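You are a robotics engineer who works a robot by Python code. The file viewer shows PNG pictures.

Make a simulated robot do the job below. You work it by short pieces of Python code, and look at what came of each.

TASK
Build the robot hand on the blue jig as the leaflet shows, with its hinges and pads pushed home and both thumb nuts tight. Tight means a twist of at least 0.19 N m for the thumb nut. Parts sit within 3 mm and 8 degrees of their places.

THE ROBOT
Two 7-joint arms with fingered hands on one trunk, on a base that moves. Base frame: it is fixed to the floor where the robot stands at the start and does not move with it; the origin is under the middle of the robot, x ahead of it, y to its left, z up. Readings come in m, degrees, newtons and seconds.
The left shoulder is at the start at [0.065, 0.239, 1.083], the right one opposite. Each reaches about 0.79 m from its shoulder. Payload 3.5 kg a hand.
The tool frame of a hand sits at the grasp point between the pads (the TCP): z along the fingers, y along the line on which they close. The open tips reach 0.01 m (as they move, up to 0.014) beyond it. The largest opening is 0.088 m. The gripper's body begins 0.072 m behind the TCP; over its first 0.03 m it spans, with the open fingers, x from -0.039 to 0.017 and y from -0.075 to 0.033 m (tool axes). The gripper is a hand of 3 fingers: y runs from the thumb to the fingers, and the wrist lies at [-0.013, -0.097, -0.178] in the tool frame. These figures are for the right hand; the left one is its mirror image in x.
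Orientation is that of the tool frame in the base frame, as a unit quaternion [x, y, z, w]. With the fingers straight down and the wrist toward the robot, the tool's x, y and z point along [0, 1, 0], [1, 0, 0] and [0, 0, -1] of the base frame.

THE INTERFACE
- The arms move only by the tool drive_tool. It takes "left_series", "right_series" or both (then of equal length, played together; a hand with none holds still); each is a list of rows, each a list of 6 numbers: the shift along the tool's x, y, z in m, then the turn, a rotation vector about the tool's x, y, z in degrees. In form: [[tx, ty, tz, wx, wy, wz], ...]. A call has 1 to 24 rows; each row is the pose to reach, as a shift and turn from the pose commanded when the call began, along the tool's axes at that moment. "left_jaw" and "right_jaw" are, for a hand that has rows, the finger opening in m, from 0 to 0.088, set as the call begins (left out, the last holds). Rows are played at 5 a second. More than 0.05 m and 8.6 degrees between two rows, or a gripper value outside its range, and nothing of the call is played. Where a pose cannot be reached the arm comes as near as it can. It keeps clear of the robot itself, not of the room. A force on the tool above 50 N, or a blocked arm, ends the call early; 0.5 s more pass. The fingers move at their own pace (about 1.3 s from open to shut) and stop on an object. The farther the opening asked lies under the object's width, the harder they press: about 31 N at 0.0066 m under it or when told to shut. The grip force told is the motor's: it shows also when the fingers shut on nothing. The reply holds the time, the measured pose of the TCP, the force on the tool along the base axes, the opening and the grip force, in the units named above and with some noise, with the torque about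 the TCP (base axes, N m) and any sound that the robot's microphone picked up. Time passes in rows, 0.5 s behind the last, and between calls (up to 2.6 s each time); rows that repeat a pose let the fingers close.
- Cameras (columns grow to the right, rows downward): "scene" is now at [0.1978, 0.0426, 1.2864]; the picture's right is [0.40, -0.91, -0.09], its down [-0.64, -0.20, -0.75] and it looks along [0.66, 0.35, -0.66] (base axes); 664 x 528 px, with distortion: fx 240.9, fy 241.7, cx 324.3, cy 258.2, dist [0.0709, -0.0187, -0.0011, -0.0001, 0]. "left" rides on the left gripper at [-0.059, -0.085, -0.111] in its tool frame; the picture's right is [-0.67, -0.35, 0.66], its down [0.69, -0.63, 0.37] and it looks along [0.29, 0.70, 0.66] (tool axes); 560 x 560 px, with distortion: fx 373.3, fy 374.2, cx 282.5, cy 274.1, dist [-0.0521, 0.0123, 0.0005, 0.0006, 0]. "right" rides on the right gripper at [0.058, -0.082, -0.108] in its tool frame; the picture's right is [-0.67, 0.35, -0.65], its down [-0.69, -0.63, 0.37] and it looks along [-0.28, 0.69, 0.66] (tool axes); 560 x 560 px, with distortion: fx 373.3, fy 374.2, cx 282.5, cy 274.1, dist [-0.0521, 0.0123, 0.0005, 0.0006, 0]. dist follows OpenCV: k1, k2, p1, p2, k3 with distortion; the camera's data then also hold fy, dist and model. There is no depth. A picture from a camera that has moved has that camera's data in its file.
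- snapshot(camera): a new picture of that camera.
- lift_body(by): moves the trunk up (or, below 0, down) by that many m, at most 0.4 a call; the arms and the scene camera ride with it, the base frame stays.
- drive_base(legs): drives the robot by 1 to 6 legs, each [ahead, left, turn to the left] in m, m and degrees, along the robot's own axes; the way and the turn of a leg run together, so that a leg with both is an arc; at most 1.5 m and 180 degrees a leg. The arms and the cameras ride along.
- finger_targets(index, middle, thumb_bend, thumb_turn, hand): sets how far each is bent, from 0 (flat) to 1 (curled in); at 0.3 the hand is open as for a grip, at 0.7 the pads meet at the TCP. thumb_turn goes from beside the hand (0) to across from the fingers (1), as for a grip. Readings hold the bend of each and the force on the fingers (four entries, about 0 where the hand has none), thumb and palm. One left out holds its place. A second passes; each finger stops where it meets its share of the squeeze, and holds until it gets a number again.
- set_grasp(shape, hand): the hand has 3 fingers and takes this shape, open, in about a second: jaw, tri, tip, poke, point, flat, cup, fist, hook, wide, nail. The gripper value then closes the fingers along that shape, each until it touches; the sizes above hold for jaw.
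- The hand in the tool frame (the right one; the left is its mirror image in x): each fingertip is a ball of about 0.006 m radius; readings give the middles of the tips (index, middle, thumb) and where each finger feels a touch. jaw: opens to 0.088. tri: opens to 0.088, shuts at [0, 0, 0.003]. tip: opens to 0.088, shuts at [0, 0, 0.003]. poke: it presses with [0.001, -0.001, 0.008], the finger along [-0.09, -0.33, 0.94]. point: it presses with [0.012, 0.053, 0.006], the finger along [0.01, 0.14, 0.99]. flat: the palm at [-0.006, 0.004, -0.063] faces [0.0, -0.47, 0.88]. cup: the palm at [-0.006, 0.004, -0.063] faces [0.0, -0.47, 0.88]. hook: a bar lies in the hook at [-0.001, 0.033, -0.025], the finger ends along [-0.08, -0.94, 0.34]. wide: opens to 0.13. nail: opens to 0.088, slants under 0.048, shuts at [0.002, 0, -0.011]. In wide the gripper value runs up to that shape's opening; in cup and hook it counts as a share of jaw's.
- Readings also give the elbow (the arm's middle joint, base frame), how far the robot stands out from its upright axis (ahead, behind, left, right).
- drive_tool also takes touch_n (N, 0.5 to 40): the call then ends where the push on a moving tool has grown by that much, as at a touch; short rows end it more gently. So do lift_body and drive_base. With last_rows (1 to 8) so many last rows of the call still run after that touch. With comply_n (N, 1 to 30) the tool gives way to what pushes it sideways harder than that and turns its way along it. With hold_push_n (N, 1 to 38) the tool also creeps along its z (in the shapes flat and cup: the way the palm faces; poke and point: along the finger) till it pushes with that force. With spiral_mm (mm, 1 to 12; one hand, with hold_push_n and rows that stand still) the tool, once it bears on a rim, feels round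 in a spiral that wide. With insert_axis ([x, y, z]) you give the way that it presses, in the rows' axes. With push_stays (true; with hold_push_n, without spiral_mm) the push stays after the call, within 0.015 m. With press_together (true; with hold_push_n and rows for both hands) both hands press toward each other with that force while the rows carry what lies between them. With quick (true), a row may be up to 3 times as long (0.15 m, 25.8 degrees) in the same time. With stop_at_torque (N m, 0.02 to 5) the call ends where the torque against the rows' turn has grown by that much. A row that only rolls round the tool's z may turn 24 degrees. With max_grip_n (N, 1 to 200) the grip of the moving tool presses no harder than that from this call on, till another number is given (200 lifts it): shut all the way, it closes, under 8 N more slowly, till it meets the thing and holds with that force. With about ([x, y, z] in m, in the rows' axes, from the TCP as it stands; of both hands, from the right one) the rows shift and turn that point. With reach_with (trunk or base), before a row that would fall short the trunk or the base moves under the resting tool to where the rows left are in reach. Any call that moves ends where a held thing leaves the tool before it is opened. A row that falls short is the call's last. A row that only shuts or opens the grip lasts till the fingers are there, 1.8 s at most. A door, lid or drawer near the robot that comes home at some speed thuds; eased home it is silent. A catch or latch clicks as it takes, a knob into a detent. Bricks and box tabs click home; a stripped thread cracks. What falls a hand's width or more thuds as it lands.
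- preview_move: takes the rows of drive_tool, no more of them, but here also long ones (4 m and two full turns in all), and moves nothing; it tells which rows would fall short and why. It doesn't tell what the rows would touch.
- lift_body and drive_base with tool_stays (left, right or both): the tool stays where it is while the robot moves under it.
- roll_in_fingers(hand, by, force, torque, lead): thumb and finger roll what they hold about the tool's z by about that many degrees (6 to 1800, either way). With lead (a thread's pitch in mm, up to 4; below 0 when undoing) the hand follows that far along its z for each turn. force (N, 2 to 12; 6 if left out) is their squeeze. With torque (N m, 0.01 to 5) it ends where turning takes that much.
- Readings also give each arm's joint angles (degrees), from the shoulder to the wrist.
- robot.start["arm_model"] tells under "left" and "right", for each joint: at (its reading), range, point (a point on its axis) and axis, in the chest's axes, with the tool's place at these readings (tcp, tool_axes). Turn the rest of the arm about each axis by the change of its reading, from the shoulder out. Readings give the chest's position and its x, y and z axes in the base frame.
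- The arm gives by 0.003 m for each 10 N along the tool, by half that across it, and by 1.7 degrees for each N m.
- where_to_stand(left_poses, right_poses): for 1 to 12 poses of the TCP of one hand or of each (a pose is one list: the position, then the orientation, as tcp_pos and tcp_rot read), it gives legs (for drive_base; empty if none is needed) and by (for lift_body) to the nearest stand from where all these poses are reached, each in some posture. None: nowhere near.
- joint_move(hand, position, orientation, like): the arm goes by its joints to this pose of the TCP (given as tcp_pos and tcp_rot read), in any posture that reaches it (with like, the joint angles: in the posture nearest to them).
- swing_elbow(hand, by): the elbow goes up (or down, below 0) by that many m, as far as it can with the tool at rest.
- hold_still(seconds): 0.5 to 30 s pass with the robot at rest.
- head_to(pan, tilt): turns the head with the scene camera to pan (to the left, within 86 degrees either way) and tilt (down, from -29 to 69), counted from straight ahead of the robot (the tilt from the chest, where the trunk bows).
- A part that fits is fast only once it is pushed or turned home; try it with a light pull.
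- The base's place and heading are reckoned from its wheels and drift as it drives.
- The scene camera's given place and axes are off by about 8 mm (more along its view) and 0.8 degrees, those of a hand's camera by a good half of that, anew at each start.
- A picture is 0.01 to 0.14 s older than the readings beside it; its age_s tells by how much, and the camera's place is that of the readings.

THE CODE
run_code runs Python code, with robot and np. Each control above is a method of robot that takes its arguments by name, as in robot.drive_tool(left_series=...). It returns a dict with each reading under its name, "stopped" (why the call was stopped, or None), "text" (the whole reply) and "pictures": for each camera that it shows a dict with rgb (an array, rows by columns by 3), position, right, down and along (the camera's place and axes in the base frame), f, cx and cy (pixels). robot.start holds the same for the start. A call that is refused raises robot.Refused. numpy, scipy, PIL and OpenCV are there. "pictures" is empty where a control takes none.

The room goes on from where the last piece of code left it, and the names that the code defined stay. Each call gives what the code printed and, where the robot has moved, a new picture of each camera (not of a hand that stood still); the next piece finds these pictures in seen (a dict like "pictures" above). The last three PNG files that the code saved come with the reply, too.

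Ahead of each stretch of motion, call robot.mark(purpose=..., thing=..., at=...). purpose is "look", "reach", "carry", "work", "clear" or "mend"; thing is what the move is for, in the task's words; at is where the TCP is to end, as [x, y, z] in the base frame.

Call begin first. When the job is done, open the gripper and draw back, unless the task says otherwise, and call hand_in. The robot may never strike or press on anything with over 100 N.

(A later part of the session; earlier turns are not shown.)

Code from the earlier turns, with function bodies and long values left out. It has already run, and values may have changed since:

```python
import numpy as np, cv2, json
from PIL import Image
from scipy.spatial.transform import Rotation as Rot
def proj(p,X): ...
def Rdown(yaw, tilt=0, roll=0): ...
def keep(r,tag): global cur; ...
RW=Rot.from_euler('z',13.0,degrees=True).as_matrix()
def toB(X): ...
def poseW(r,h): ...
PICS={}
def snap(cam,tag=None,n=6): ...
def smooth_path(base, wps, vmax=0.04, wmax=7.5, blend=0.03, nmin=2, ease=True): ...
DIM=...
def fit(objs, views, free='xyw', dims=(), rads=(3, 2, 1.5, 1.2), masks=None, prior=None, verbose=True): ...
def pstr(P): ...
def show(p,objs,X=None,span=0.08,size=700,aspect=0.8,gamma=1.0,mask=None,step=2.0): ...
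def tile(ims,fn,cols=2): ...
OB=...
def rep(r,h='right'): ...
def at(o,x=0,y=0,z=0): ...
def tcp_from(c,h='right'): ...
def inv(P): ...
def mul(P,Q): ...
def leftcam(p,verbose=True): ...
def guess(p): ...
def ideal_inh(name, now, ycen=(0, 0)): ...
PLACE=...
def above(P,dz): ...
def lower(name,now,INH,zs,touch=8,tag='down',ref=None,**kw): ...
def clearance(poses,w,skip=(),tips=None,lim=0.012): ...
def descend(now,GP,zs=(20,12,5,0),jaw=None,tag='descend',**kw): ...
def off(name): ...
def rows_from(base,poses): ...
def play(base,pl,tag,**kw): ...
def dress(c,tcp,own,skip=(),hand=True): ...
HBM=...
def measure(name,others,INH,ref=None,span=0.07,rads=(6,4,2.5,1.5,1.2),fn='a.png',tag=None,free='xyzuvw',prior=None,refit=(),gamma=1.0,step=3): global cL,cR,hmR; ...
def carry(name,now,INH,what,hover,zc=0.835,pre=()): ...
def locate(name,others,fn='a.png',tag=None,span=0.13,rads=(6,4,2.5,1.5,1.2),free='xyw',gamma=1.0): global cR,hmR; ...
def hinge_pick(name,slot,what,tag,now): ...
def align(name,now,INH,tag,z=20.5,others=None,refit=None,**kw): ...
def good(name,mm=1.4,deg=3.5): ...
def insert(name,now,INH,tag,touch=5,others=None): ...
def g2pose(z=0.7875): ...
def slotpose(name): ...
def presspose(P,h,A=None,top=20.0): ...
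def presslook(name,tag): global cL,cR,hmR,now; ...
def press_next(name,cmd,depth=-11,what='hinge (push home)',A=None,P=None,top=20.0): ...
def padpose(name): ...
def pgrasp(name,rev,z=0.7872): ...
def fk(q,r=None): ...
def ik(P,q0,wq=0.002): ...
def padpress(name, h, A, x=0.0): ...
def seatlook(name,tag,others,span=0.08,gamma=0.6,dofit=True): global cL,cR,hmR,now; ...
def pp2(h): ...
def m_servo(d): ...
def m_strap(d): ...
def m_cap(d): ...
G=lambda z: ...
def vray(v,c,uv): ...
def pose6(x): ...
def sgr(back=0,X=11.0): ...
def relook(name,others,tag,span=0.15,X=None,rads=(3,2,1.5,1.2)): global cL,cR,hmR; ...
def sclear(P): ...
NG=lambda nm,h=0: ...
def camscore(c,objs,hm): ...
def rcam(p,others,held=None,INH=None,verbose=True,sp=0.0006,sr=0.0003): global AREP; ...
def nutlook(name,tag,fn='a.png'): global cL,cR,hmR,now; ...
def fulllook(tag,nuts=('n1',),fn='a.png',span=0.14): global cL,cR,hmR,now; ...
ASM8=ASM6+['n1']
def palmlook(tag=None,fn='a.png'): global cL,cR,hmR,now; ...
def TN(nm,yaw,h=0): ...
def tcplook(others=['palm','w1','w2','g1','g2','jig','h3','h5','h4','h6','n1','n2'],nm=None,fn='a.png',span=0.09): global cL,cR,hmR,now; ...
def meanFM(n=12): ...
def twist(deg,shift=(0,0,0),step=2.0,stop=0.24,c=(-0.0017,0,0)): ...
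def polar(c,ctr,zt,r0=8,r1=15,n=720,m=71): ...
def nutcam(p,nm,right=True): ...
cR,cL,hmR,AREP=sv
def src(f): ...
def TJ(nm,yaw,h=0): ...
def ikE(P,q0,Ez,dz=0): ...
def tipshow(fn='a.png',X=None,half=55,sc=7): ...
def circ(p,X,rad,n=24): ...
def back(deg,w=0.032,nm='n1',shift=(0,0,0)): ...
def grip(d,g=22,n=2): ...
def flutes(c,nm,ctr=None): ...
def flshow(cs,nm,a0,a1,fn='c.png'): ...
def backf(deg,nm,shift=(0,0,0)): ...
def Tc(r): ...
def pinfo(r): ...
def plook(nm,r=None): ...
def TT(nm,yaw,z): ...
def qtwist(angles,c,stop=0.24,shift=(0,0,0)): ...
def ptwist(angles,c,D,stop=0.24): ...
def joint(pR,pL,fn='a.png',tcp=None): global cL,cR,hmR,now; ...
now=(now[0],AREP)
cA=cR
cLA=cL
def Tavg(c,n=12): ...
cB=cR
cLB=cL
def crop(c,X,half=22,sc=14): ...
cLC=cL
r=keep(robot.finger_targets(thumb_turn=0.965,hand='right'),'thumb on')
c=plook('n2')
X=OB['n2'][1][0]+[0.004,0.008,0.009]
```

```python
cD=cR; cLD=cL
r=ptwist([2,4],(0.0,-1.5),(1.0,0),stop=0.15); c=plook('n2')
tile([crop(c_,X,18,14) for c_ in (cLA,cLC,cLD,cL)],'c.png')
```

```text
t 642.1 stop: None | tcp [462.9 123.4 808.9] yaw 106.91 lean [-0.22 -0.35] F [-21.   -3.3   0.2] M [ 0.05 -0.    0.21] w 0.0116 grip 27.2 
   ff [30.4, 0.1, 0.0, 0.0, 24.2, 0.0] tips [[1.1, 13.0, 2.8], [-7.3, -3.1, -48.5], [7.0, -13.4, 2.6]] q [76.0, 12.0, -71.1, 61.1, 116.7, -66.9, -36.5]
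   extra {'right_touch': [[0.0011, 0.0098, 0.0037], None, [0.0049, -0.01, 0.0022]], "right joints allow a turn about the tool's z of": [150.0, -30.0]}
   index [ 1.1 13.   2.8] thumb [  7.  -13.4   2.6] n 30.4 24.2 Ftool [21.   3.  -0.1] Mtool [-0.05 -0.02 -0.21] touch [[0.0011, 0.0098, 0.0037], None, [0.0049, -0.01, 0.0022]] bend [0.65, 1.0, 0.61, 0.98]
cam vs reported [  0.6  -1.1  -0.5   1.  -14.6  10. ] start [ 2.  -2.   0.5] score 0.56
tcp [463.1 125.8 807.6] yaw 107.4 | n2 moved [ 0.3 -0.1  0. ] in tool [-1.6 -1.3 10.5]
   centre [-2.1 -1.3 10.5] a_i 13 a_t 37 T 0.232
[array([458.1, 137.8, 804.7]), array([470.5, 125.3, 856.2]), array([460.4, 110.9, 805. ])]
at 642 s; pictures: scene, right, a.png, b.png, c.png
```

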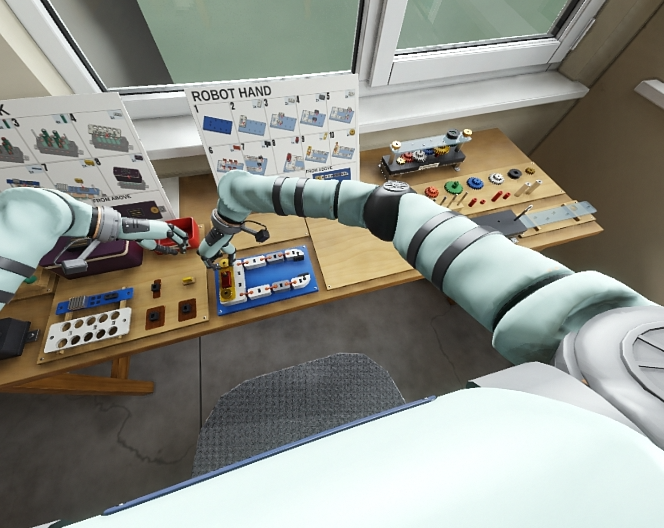

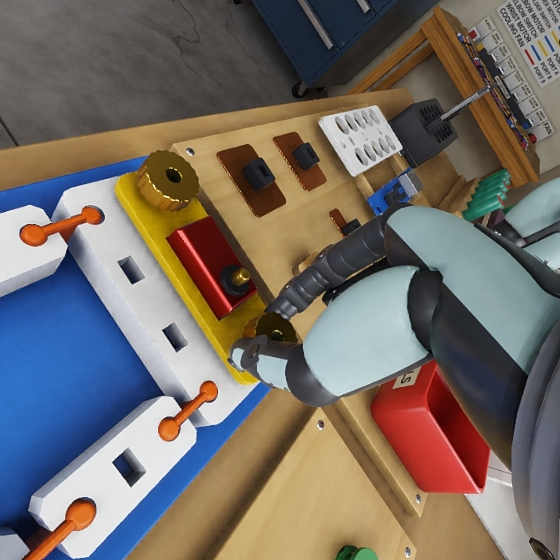

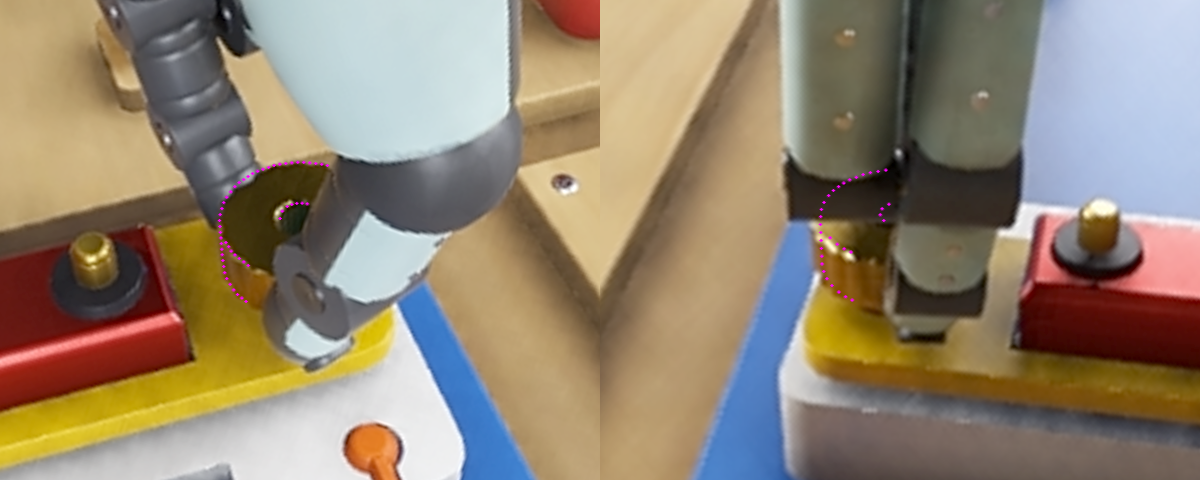

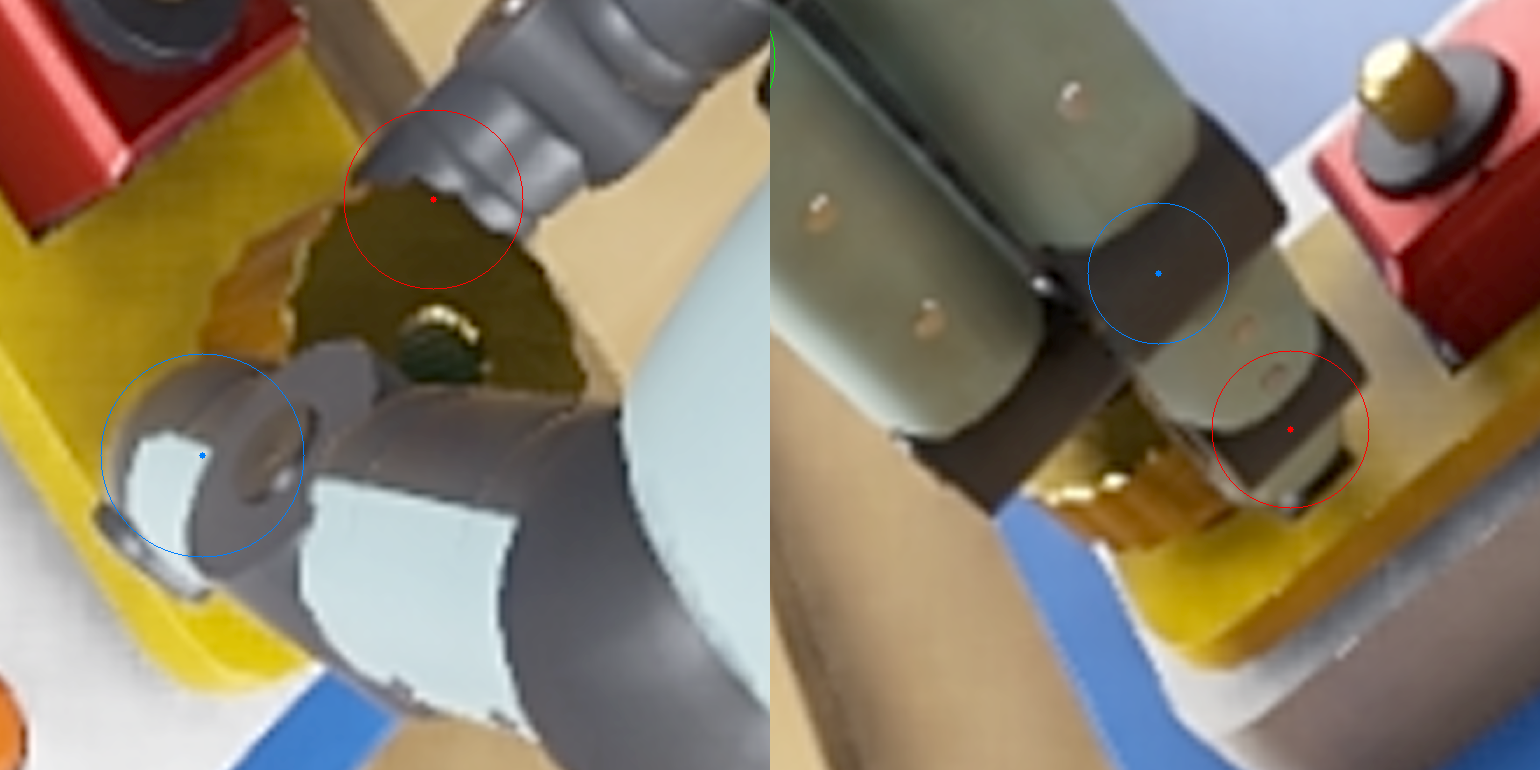

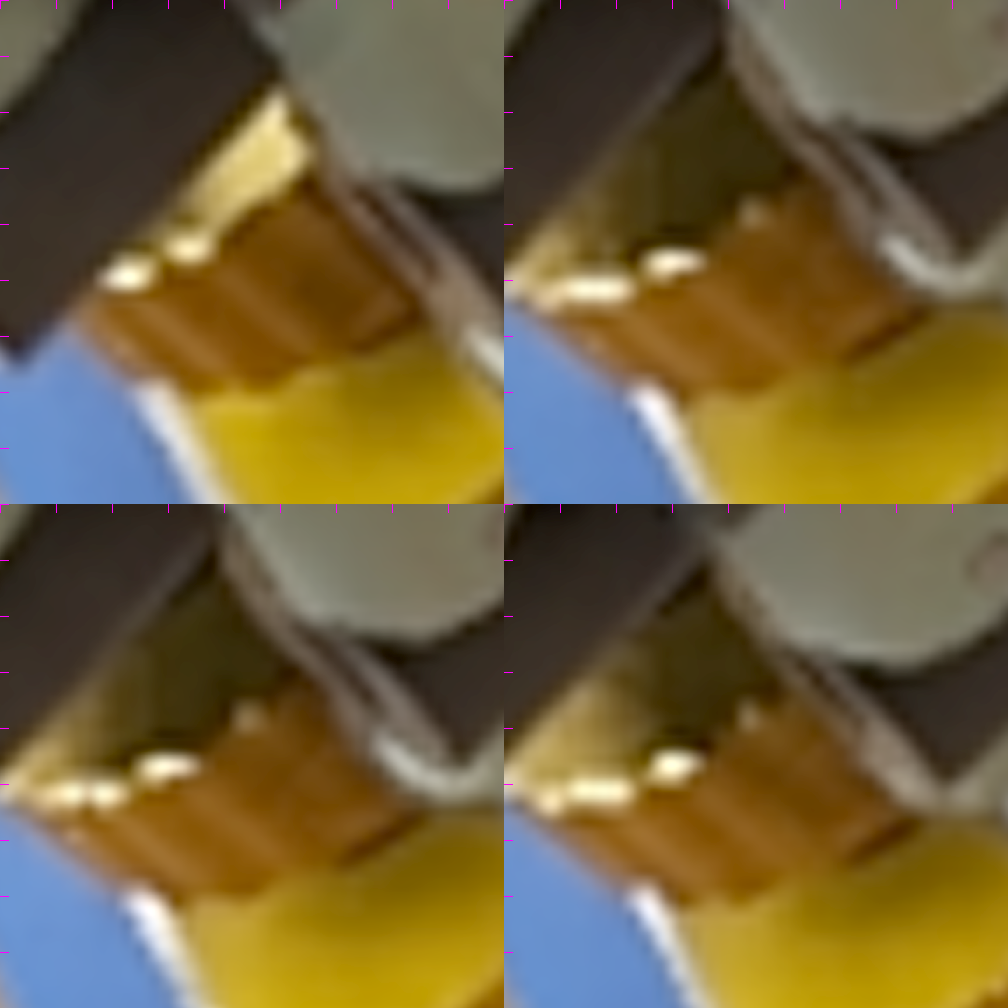

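```python
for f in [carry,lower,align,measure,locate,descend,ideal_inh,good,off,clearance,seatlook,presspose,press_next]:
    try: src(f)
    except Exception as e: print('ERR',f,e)
print(DIM.get('cap'), ASM8, pstr(OB['cap'][1]), pstr(PLACE['n2']), pstr(OB['servo'][1]))
for yaw in (40,60,75,90):
    A=Rdown(yaw); T=np.r_[OB['cap'][1][0][:2],0.780]
    base=poseW(cur,'right')
    pl=smooth_path(base,[above(base,30),((T+[0,0,0.05]),A),(T,A)])
    print(yaw,len(pl),robot.preview_move(right_series=rows_from(base,pl))['text'][:300])
```

```text
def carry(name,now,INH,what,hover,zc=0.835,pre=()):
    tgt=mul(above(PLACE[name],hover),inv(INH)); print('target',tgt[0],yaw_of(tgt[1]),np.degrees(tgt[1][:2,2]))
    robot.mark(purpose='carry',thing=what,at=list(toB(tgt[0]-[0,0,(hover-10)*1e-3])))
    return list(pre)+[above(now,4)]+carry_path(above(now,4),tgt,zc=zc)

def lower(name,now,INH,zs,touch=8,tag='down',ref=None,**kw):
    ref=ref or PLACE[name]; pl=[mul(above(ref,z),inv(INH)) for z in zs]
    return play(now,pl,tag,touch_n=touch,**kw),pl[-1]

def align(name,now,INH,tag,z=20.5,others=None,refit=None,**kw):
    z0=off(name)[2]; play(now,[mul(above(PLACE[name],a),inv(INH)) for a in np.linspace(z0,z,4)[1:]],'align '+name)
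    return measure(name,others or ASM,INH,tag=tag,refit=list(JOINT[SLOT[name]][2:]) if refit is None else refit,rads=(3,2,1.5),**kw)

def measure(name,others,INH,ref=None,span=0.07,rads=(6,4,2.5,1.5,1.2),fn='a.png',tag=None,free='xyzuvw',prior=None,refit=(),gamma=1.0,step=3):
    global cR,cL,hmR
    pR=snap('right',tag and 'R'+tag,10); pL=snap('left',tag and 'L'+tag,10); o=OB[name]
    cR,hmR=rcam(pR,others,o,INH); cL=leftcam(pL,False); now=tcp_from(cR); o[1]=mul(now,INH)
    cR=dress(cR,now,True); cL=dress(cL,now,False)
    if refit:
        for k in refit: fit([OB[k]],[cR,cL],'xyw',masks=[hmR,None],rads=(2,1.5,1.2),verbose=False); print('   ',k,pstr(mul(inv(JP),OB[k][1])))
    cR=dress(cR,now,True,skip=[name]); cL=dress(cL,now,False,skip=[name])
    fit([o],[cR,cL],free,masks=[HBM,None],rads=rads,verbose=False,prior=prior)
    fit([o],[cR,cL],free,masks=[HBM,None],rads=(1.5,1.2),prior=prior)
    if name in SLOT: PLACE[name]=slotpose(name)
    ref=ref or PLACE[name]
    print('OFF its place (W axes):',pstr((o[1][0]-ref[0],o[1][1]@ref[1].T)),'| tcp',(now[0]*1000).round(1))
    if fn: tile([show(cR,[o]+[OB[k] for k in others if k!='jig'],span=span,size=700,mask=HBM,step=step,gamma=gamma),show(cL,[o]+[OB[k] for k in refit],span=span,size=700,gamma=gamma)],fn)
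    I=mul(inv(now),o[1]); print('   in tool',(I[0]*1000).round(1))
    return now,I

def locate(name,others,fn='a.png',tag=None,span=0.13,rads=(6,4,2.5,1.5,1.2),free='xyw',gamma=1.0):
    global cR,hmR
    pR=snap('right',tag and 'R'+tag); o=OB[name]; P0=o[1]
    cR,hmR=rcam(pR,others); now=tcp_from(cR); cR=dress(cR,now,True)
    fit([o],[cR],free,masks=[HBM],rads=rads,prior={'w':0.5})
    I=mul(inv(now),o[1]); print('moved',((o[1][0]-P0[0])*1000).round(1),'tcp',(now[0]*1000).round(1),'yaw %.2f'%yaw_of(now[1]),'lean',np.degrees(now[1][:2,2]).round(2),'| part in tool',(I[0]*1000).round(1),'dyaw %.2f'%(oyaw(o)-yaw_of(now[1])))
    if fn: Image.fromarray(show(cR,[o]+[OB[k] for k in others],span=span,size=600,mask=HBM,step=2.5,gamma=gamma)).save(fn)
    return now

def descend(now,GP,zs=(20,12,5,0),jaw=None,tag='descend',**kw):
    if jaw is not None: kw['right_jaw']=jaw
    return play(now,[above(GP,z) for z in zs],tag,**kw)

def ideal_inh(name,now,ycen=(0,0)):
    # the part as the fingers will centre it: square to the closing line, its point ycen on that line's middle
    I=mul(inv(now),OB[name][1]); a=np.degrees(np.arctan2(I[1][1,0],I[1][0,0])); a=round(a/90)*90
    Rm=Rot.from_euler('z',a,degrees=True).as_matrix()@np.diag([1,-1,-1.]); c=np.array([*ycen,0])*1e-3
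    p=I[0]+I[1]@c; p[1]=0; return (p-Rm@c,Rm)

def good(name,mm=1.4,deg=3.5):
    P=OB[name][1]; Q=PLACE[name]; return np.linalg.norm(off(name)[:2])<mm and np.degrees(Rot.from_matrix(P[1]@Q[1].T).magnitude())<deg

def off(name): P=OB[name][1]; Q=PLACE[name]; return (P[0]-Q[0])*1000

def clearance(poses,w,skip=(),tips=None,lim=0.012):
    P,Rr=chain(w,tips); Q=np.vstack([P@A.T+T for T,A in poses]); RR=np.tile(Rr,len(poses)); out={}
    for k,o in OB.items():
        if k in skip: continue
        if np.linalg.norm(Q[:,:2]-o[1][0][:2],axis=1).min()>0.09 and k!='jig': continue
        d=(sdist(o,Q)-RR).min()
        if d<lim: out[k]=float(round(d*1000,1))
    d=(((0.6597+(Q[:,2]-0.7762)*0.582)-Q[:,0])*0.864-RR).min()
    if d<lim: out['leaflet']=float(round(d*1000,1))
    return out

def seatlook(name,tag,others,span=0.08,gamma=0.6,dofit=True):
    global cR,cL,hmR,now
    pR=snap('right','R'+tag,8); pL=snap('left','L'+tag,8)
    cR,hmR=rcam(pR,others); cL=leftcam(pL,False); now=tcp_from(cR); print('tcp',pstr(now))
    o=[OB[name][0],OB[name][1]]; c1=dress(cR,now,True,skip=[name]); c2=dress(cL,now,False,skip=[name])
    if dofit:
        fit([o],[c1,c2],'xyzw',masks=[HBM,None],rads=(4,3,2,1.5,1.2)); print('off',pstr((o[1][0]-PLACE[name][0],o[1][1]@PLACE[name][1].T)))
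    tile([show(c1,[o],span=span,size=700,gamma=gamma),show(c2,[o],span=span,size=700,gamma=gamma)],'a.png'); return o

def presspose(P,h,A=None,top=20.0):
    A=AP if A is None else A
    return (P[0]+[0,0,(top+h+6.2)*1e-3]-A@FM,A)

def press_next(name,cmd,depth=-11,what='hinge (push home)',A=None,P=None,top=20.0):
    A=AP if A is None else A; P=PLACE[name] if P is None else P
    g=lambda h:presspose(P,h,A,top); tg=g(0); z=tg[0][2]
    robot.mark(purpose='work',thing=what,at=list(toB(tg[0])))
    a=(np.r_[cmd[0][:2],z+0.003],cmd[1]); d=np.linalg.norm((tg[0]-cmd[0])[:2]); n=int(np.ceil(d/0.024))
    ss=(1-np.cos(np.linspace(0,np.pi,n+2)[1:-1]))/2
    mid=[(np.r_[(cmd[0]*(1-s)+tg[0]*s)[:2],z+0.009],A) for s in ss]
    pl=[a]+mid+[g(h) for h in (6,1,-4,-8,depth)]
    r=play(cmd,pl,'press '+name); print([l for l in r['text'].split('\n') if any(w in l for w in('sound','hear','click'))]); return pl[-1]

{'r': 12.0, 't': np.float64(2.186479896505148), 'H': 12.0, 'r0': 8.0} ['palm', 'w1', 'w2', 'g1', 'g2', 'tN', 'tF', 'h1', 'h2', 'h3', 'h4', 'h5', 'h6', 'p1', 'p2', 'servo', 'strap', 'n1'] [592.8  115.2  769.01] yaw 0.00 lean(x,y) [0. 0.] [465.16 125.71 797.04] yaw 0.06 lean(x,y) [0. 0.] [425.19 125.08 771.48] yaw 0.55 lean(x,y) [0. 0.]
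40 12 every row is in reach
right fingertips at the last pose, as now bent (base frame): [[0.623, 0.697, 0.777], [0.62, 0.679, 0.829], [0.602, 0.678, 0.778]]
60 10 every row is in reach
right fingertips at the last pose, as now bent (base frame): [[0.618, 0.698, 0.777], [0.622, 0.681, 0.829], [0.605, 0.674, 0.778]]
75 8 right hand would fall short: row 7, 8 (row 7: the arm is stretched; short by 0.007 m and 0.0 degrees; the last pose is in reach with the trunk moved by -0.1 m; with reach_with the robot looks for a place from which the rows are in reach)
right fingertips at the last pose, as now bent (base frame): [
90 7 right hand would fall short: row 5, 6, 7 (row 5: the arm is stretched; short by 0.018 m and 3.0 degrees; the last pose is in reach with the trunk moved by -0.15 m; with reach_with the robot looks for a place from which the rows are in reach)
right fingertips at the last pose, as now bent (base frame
at 642 s; pictures: scene
```

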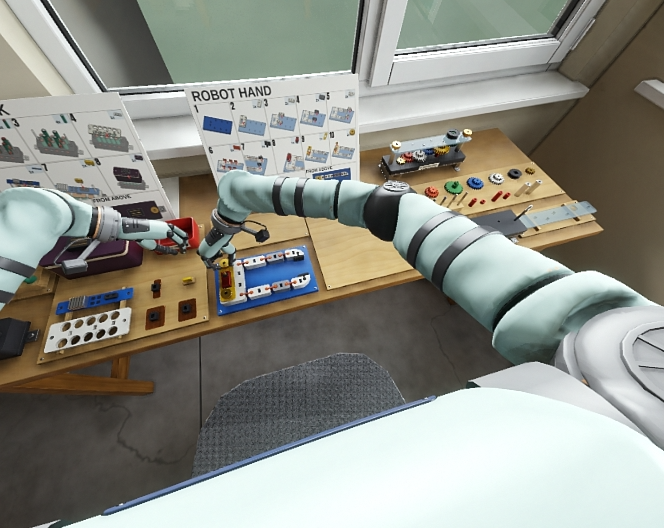

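```python
A0=Rdown(106); base=(np.array([0.4713,0.1270,0.8072]),A0); ctr=OB['n2'][1][0]
up=(np.array([0.468,0.125,0.832]),Rdown(103))
robot.mark(purpose='clear',thing='far thumb nut',at=list(toB(up[0])))
pl=[(np.array([0.4675,0.1259,0.8074]),A0),(np.array([0.465,0.1252,0.809]),A0),(np.array([0.465,0.1252,0.818]),A0),up]
r=play(base,pl,'release n2',right_jaw=0.038)
A=Rdown(45); GP=(np.r_[OB['cap'][1][0][:2],0.7795],A)
robot.mark(purpose='reach',thing='green cap',at=list(toB(GP[0])))
pl=smooth_path(up,[((np.array([0.50,0.122,0.836])),Rdown(88)),((np.array([0.58,0.116,0.826])),Rdown(52)),above(GP,23)],blend=0.015)
print(len(pl),clearance(pl,0.038,skip=['cap']))
r=play(up,pl,'to cap')
now=locate('cap',['palm','w1','g1','jig','n2','servo','h5','h3'],tag='152',free='xy',span=0.08); now=(now[0],AREP)
```

```text
t 643.4 stop: None | tcp [468.2 121.7 833. ] yaw 102.77 lean [-0.   -0.34] F [0.2 1.  0.1] M [ 0.01 -0.02  0.  ] w 0.0382 grip 0.1 
   ff [0.1, 0.0, 0.0, 0.0, 0.0, 0.0] tips [[0.1, 25.7, 3.0], [-6.9, -2.7, -41.7], [1.6, -25.2, 1.7]] q [78.7, 16.3, -72.9, 68.3, 115.1, -63.4, -28.6]
   extra {"right joints allow a turn about the tool's z of": [140.0, -40.0]}
9 {}
t 645.7 stop: None | tcp [591.8 113.9 803.1] yaw 44.70 lean [-0.1   0.06] F [-0.2 -0.3  0.3] M [-0.   -0.02  0.02] w 0.0388 grip 0.1 
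   ff [0.0, 0.0, 0.1, 0.0, 0.1, 0.0] tips [[-0.3, 25.1, 3.2], [-8.3, -2.8, -40.4], [0.3, -25.7, 2.1]] q [84.4, 10.3, -85.0, 50.9, 82.0, -42.5, 32.9]
   extra {"right joints allow a turn about the tool's z of": [60.0, 0.0]}
Traceback (most recent call last):
  File "code275", line 11, in <module>
    now=locate('cap',['palm','w1','g1','jig','n2','servo','h5','h3'],tag='152',free='xy',span=0.08); now=(now[0],AREP)
  File "code77", line 11, in locate
    cR,hmR=rcam(pR,others); now=tcp_from(cR); cR=dress(cR,now,True)
           ~~~~^^^^^^^^^^^
  File "code166", line 14, in rcam
    _,X,D=camscore(c0,objs,hm); X=X[::2]; D=D[::2]; best=(-1,None)
          ~~~~~~~~^^^^^^^^^^^^
  File "code166", line 6, in camscore
    X=np.vstack(XX); D=np.vstack(DD); e,n,w=find_edges(c,X,D,2); res=abs(((proj(c,X)-e)*n).sum(1))
ValueError: need at least one array to concatenate
at 646 s; pictures: scene, right
```

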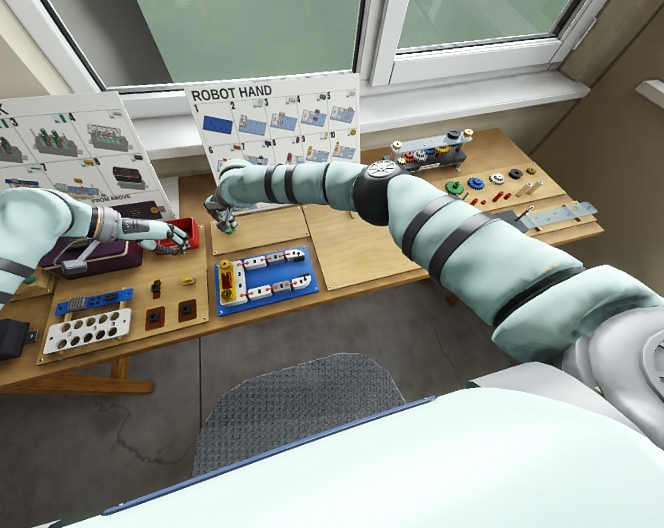

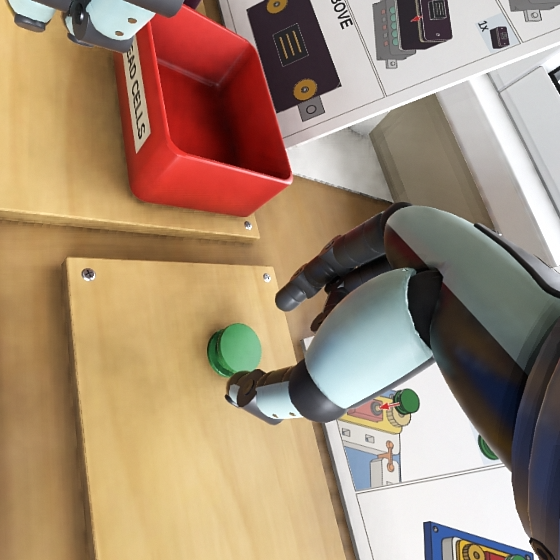

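```python
def caplook(tag=None,free='xy',fn='a.png'):
    global cR,now
    pR=snap('right',tag,8); c=guess(pR); now=tcp_from(c); cR=dress(c,now,True,skip=['cap'])
    o=['cap',OB['cap'][1]]; fit([o],[cR],free,masks=[HBM],rads=(8,6,4,2.5,1.5,1.2))
    print('cap',pstr(o[1]),'tcp',(now[0]*1000).round(1),'in tool',(mul(inv(now),o[1])[0]*1000).round(1))
    Image.fromarray(show(cR,[o],span=0.07,size=700,mask=HBM,step=3)).save(fn); return o
o=caplook('R152')
pL=snap('left','L152',12); cL=leftcam(pL)
O={k:[OB[k][0],OB[k][1]] for k in('palm','strap','servo','n1','n2')}
for k,q in O.items():
    c2=dress(cL,now,False,skip=[k]); fit([q],[c2],'xzw' if k[0]!='n' else 'xz',rads=(3,2,1.5,1.2),verbose=False); print(k,((q[1][0]-OB[k][1][0])*1000).round(2))
Image.fromarray(show(dress(cL,now,False),[OB[k] for k in('palm','strap','servo','n1','n2','h4','h6')],X=PLACE['strap'][0],span=0.15,size=1000,gamma=0.8)).save('b.png')
im=PICS['R152']['rgb'][370:500,330:440]; Image.fromarray(im).resize((880,1040),Image.BICUBIC).save('c.png')
```

```text
cap [593.1  115.56 769.01] yaw 0.00 lean(x,y) [0. 0.] sd [0.04 0.04] [(92, 0.17)]
cap [593.1  115.56 769.01] yaw 0.00 lean(x,y) [0. 0.] tcp [592.2 115.5 803.6] in tool [-0.6  0.7 34.6]
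left cam shift [ 0.03  1.17  0.19 -1.09  2.04 -0.88] n 105 med 0.09
palm [0.16 0.   0.47]
strap [ 0.58  0.   -0.68]
servo [0.25 0.   0.53]
n1 [ 0.47  0.   -0.31]
n2 [ 0.98  0.   -0.01]
at 646 s; pictures: a.png, b.png, c.png
```

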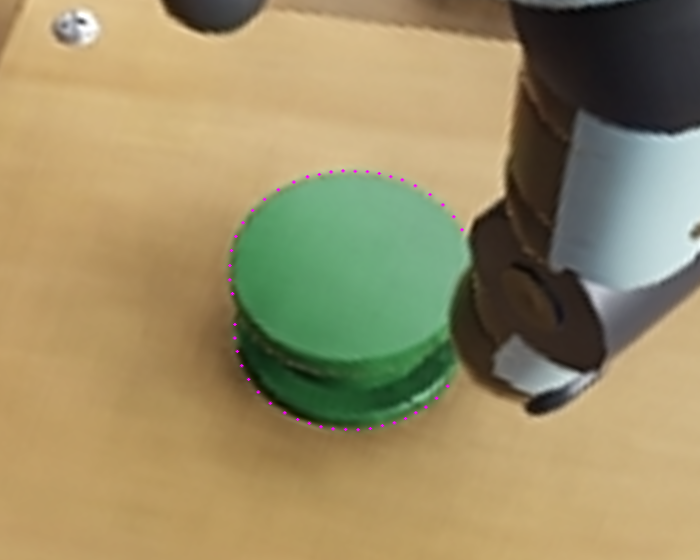

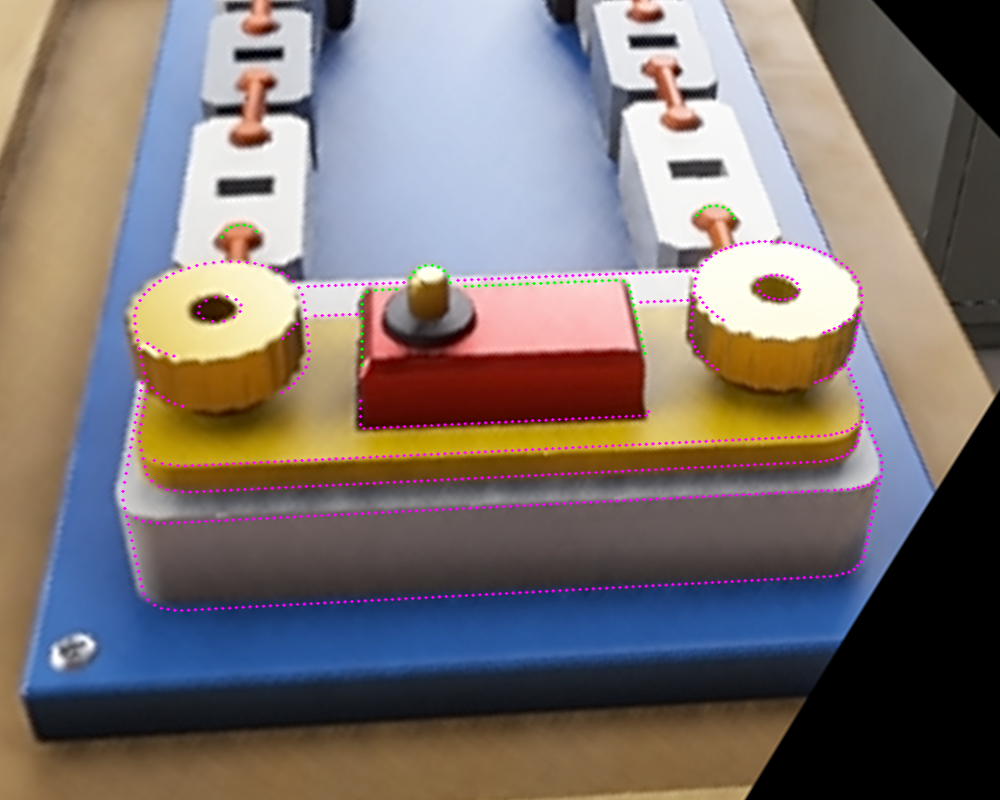

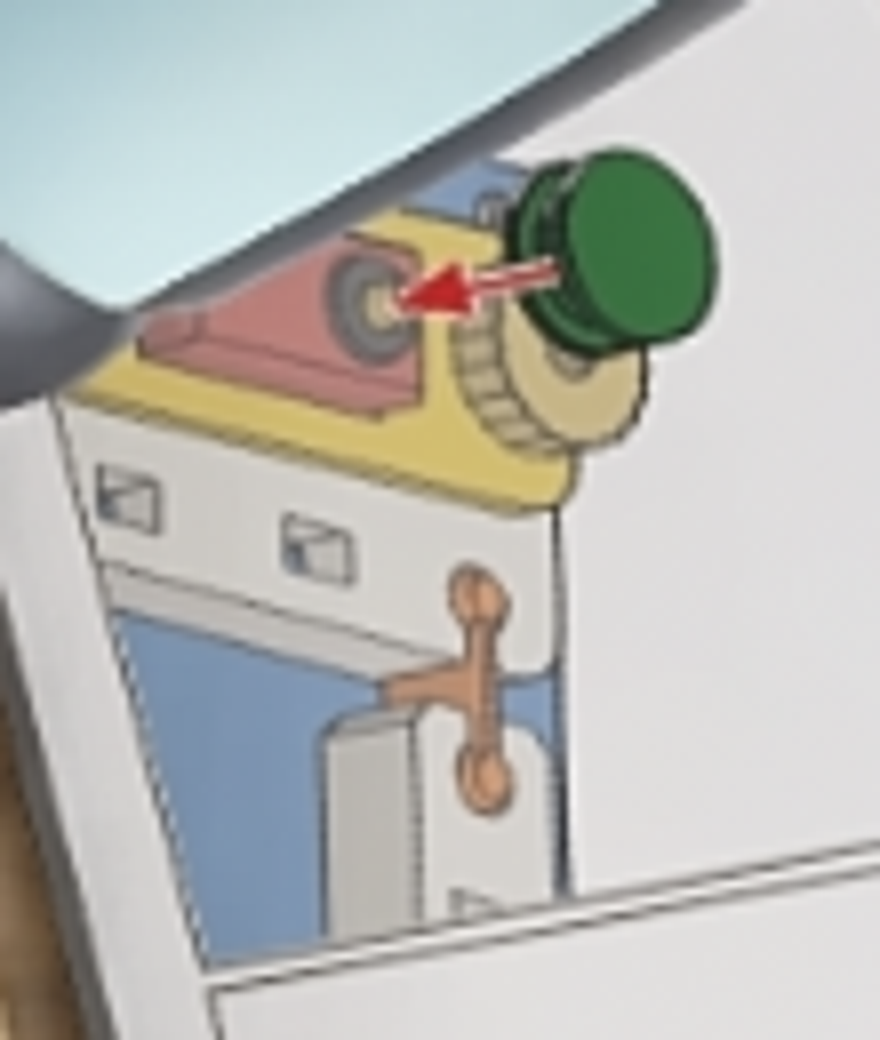

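```python
OB['cap'][1]=o[1]
A=Rdown(45); GP=(np.r_[o[1][0][:2],0.7795]-A@np.array([0.0003,0.0003,0]),A)
robot.mark(purpose='reach',thing='green cap',at=list(toB(GP[0])))
r=descend(now,GP,zs=(19,11,4,0),jaw=0.034,tag='down cap')
o=caplook('R153'); pinfo(r)
```

```text
t 647.5 stop: None | tcp [592.4 111.3 781. ] yaw 44.73 lean [ 0.3  -0.17] F [ 0.9  0.1 -1. ] M [ 0.01 -0.03  0.02] w 0.0312 grip 0.1 
   ff [0.0, 0.0, 0.0, 0.0, 0.1, 0.1] tips [[0.1, 22.7, 4.0], [-8.3, -2.8, -40.4], [0.2, -23.2, 3.2]] q [82.0, 7.9, -85.1, 46.3, 80.9, -39.8, 29.5]
   extra {"right joints allow a turn about the tool's z of": [60.0, 0.0]}
cap [592.37 115.61 769.01] yaw 0.00 lean(x,y) [0. 0.] sd [0.05 0.04] [(115, 0.36)]
cap [592.37 115.61 769.01] yaw 0.00 lean(x,y) [0. 0.] tcp [593.4 114.  779.1] in tool [ 1.9  0.4 10.1]
   index [ 0.1 22.7  4. ] thumb [  0.2 -23.2   3.2] n 0.0 0.1 Ftool [-0.6  0.7  1. ] Mtool [-0.03 -0.01 -0.02] touch None bend [0.54, 0.93, 0.55, 1.0]
at 647 s; pictures: scene, right, a.png
```

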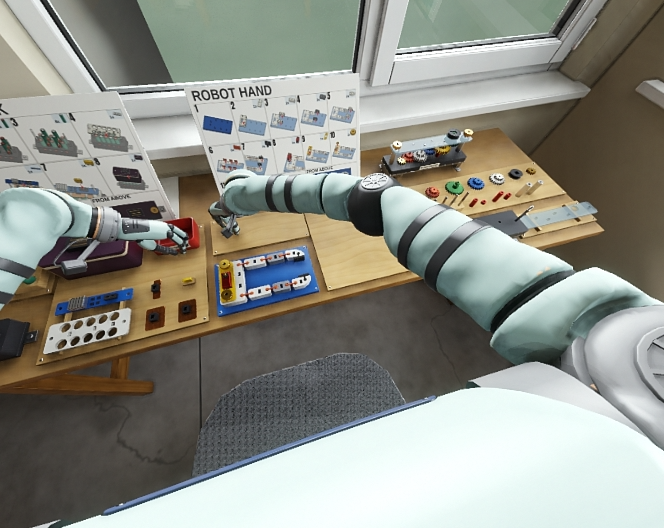

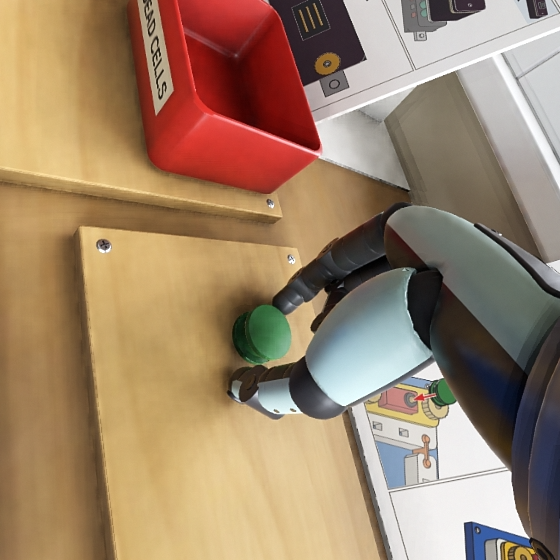

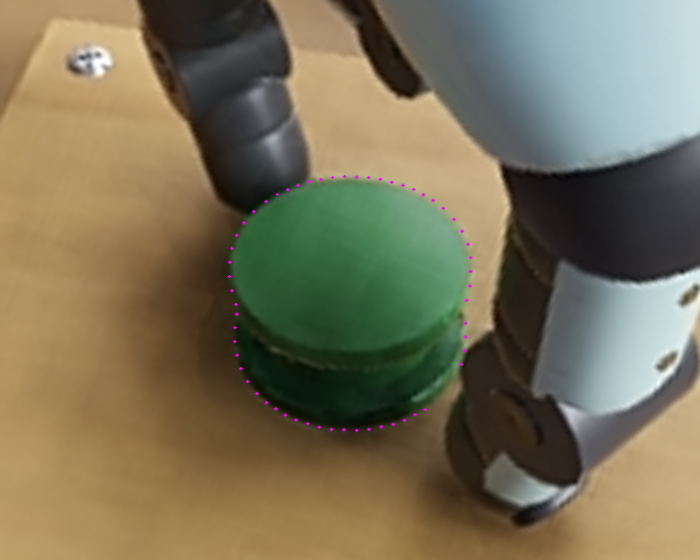

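```python
o=caplook(None,'xyz'); I=mul(inv(now),o[1]); print(I[0]*1000)
print(DIM['servo']); 
SP=OB['servo'][1]; print(at(OB['servo'],10,0,38)*1000, at(OB['servo'],10,0,44.5)*1000)
Oj=joint(PICS['R151'],PICS['L151'],fn='b.png') if 'R151' in PICS else print([k for k in PICS if '15' in k])
```

```text
cap [593.56 115.92 767.62] yaw 0.00 lean(x,y) [0. 0.] sd [0.15 0.04 0.16] [(114, 0.11)]
cap [593.56 115.92 767.62] yaw 0.00 lean(x,y) [0. 0.] tcp [593.4 114.  779.1] in tool [ 1.3  1.4 11.5]
[ 1.2694  1.4316 11.5023]
{'l0': np.float64(39.65213133648362), 'w0': np.float64(19.693096799547266), 'c0': np.float64(1.6915752545158702), 'l': np.float64(39.83151201190261), 'w': np.float64(19.98996946096119), 'H': 36.0, 'c': 1.6, 'fl': np.float64(53.55752938584518), 'fw': np.float64(18.559616187832276), 'f0': np.float64(18.768268922742), 'f1': np.float64(20.765221940489205), 'sx': np.float64(9.94654739760994), 'br': 7.0, 'bh': 2.0, 'sr': np.float64(2.870548580362406), 'sh': np.float64(44.4897500044956)}
[435.1875 125.1736 809.4842] [435.1875 125.1736 815.9842]
cam vs reported [ 1.5  0.1  0.2 -8.5 -1.9 -0.1] start [ 2.  -1.  -1.5] score 0.77
palm [425.59  97.93 771.85] yaw -89.36 lean(x,y) [-0.05  0.07] sd [0.02 0.02 0.03 0.05 0.03 0.02] [(474, 0.11), (417, 0.17)]
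strap [425.05 125.09 792.25] yaw -179.36 lean(x,y) [-0.03  1.96] sd [0.04 0.03 0.02 0.11 0.03 0.02] [(406, 0.17), (394, 0.18)]
servo [424.94 123.77 771.6 ] yaw 0.81 lean(x,y) [0.1  1.81] sd [0.08 0.24 0.03 0.52 0.13 0.13] [(77, 0.08), (75, 0.09)]
nut [385.42 124.16 796.76] yaw 0.00 lean(x,y) [0. 0.] sd [0.03 0.03 0.04] [(140, 0.32), (127, 0.36)]
nut [465.04 125.1  796.89] yaw 0.00 lean(x,y) [0. 0.] sd [0.04 0.06 0.07] [(100, 0.3), (61, 0.44)]
strap in palm [-27.14  -0.22  20.43] yaw -90.00 lean(x,y) [-1.89  0.05]
servo in palm [-25.85  -0.36  -0.22] yaw 90.17 lean(x,y) [-1.74  0.18]
n1 in palm [-26.65 -39.85  24.98] yaw 89.36 lean(x,y) [0.07 0.05]
n2 in palm [-26.69  39.78  25.03] yaw 89.36 lean(x,y) [0.07 0.05]
strap top at studs in palm [np.float64(25.36), np.float64(25.3)]
at 647 s; pictures: a.png, b.png
```

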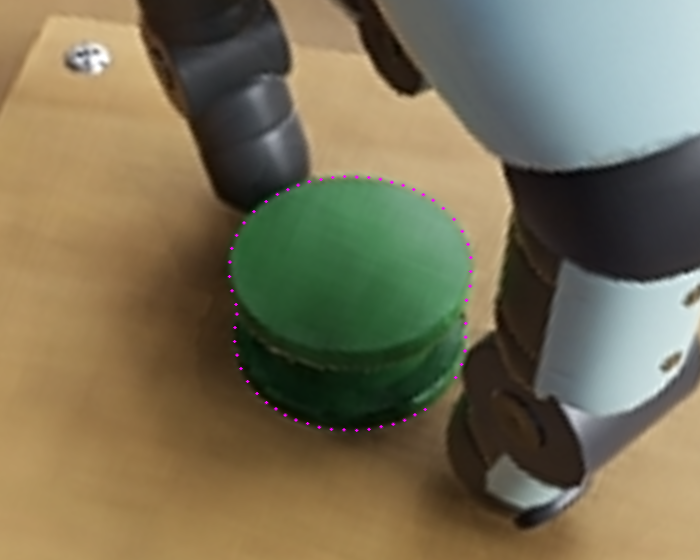

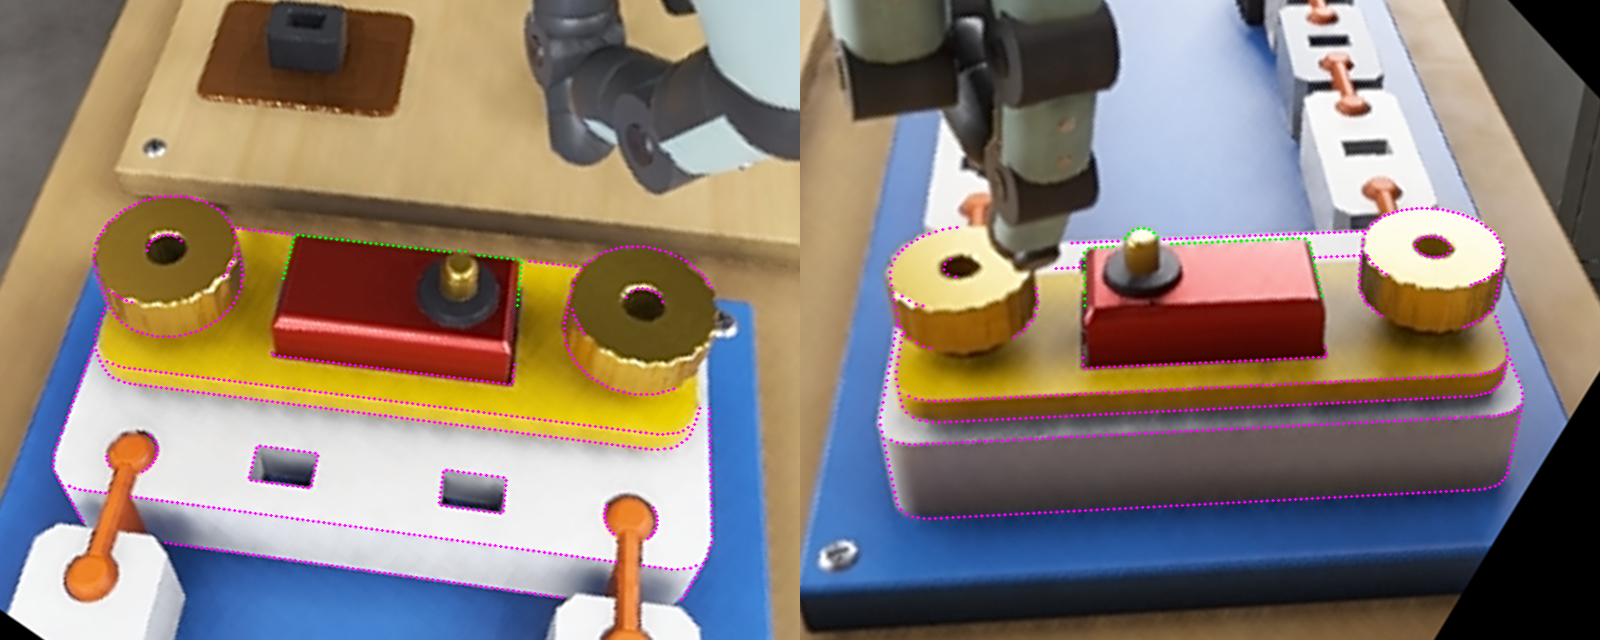

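```python
o=caplook(None,'xyz'); OB['cap'][1]=o[1]
Sv=Oj['servo'][1]; Rz=lambda a:Rot.from_euler('z',a,degrees=True).as_matrix()
PLACE['cap']=(at(Oj['servo'],10,0,38),Sv[1]@Rz(20)); print(pstr(PLACE['cap']))
I=mul(inv(now),o[1]); d=np.array([I[0][0]-0.0004,I[0][1]-0.0003,0.0011])
P1=(now[0]+now[1]@d,now[1]); INH=mul(inv(P1),o[1]); INH=(np.array([0.0004,0,INH[0][2]]),INH[1]); print(INH[0])
pl=carry('cap',P1,INH,'green cap',hover=12.5,zc=0.842,pre=[P1,P1,P1])
print(len(pl),[(p[0]*1000).round(0).tolist() for p in pl]); print(clearance(pl[4:],0.02,skip=['cap']))
r=play(now,pl,'carry cap',right_jaw=0.0,max_grip_n=10); pinfo(r)
for k in('servo','strap','n1','n2','palm'): OB[k][1]=Oj[k][1]
now,INH=measure('cap',['palm','w1','w2','g1','g2','jig','h3','h5','n1','strap'],INH,tag='154',span=0.06); now=(now[0],AREP)
```

```text
cap [593.55 115.92 767.63] yaw 0.00 lean(x,y) [0. 0.] sd [0.15 0.04 0.16] [(114, 0.11)]
cap [593.55 115.92 767.63] yaw 0.00 lean(x,y) [0. 0.] tcp [593.4 114.  779.1] in tool [ 1.3  1.4 11.5]
[435.01 125.11 809.56] yaw 20.80 lean(x,y) [0.1  1.81]
[0.0004 0.     0.0104]
target [0.4353 0.1253 0.8325] 65.63842686105374 [ 0.2382 -1.8456]
13 [[594.0, 115.0, 778.0], [594.0, 115.0, 778.0], [594.0, 115.0, 778.0], [594.0, 115.0, 782.0], [593.0, 116.0, 799.0], [582.0, 116.0, 832.0], [554.0, 118.0, 844.0], [519.0, 120.0, 848.0], [485.0, 122.0, 851.0], [450.0, 124.0, 853.0], [435.0, 125.0, 845.0], [435.0, 125.0, 837.0], [435.0, 125.0, 832.0]]
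{'n2': 11.6}
t 651.1 stop: None | tcp [435.  124.8 834.2] yaw 65.85 lean [ 0.1  -1.85] F [ 0.1 -0.   0.3] M [ 0.01 -0.02 -0.02] w 0.0152 grip 10.1 
   ff [12.0, 0.0, 0.1, 0.1, 11.1, 0.0] tips [[0.6, 12.7, 3.7], [-8.5, -1.7, -49.2], [-0.5, -15.7, 1.5]] q [87.2, 22.2, -89.3, 92.3, 71.3, -49.4, 48.3]
   extra {'right_touch': [[0.0005, 0.0104, 0.0025], None, [-0.0001, -0.0132, 0.0008]], "right joints allow a turn about the tool's z of": [100.0, -90.0]}
   index [ 0.6 12.7  3.7] thumb [ -0.5 -15.7   1.5] n 12.0 11.1 Ftool [-0.1  0.  -0.3] Mtool [-0.01 -0.02  0.02] touch [[0.0005, 0.0104, 0.0025], None, [-0.0001, -0.0132, 0.0008]] bend [0.63, 1.0, 0.62, 1.0]
cam vs reported [ 1.8 -1.8 -1.7  3.  -1.9  9.7] start [ 2.  -1.  -1.5] score 0.57
cap [436.46 124.19 823.6 ] yaw 22.63 lean(x,y) [-0.7   6.03] sd [0.05 0.06 0.05 0.45 0.36 1.22] [(81, 0.13), (62, 0.51)]
OFF its place (W axes): [ 1.46 -0.93 14.05] yaw 1.94 lean(x,y) [-0.74  4.22] | tcp [437.1 125.7 832.5]
   in tool [ 0.1 -1.4  8.9]
at 651 s; pictures: scene, right, a.png
```

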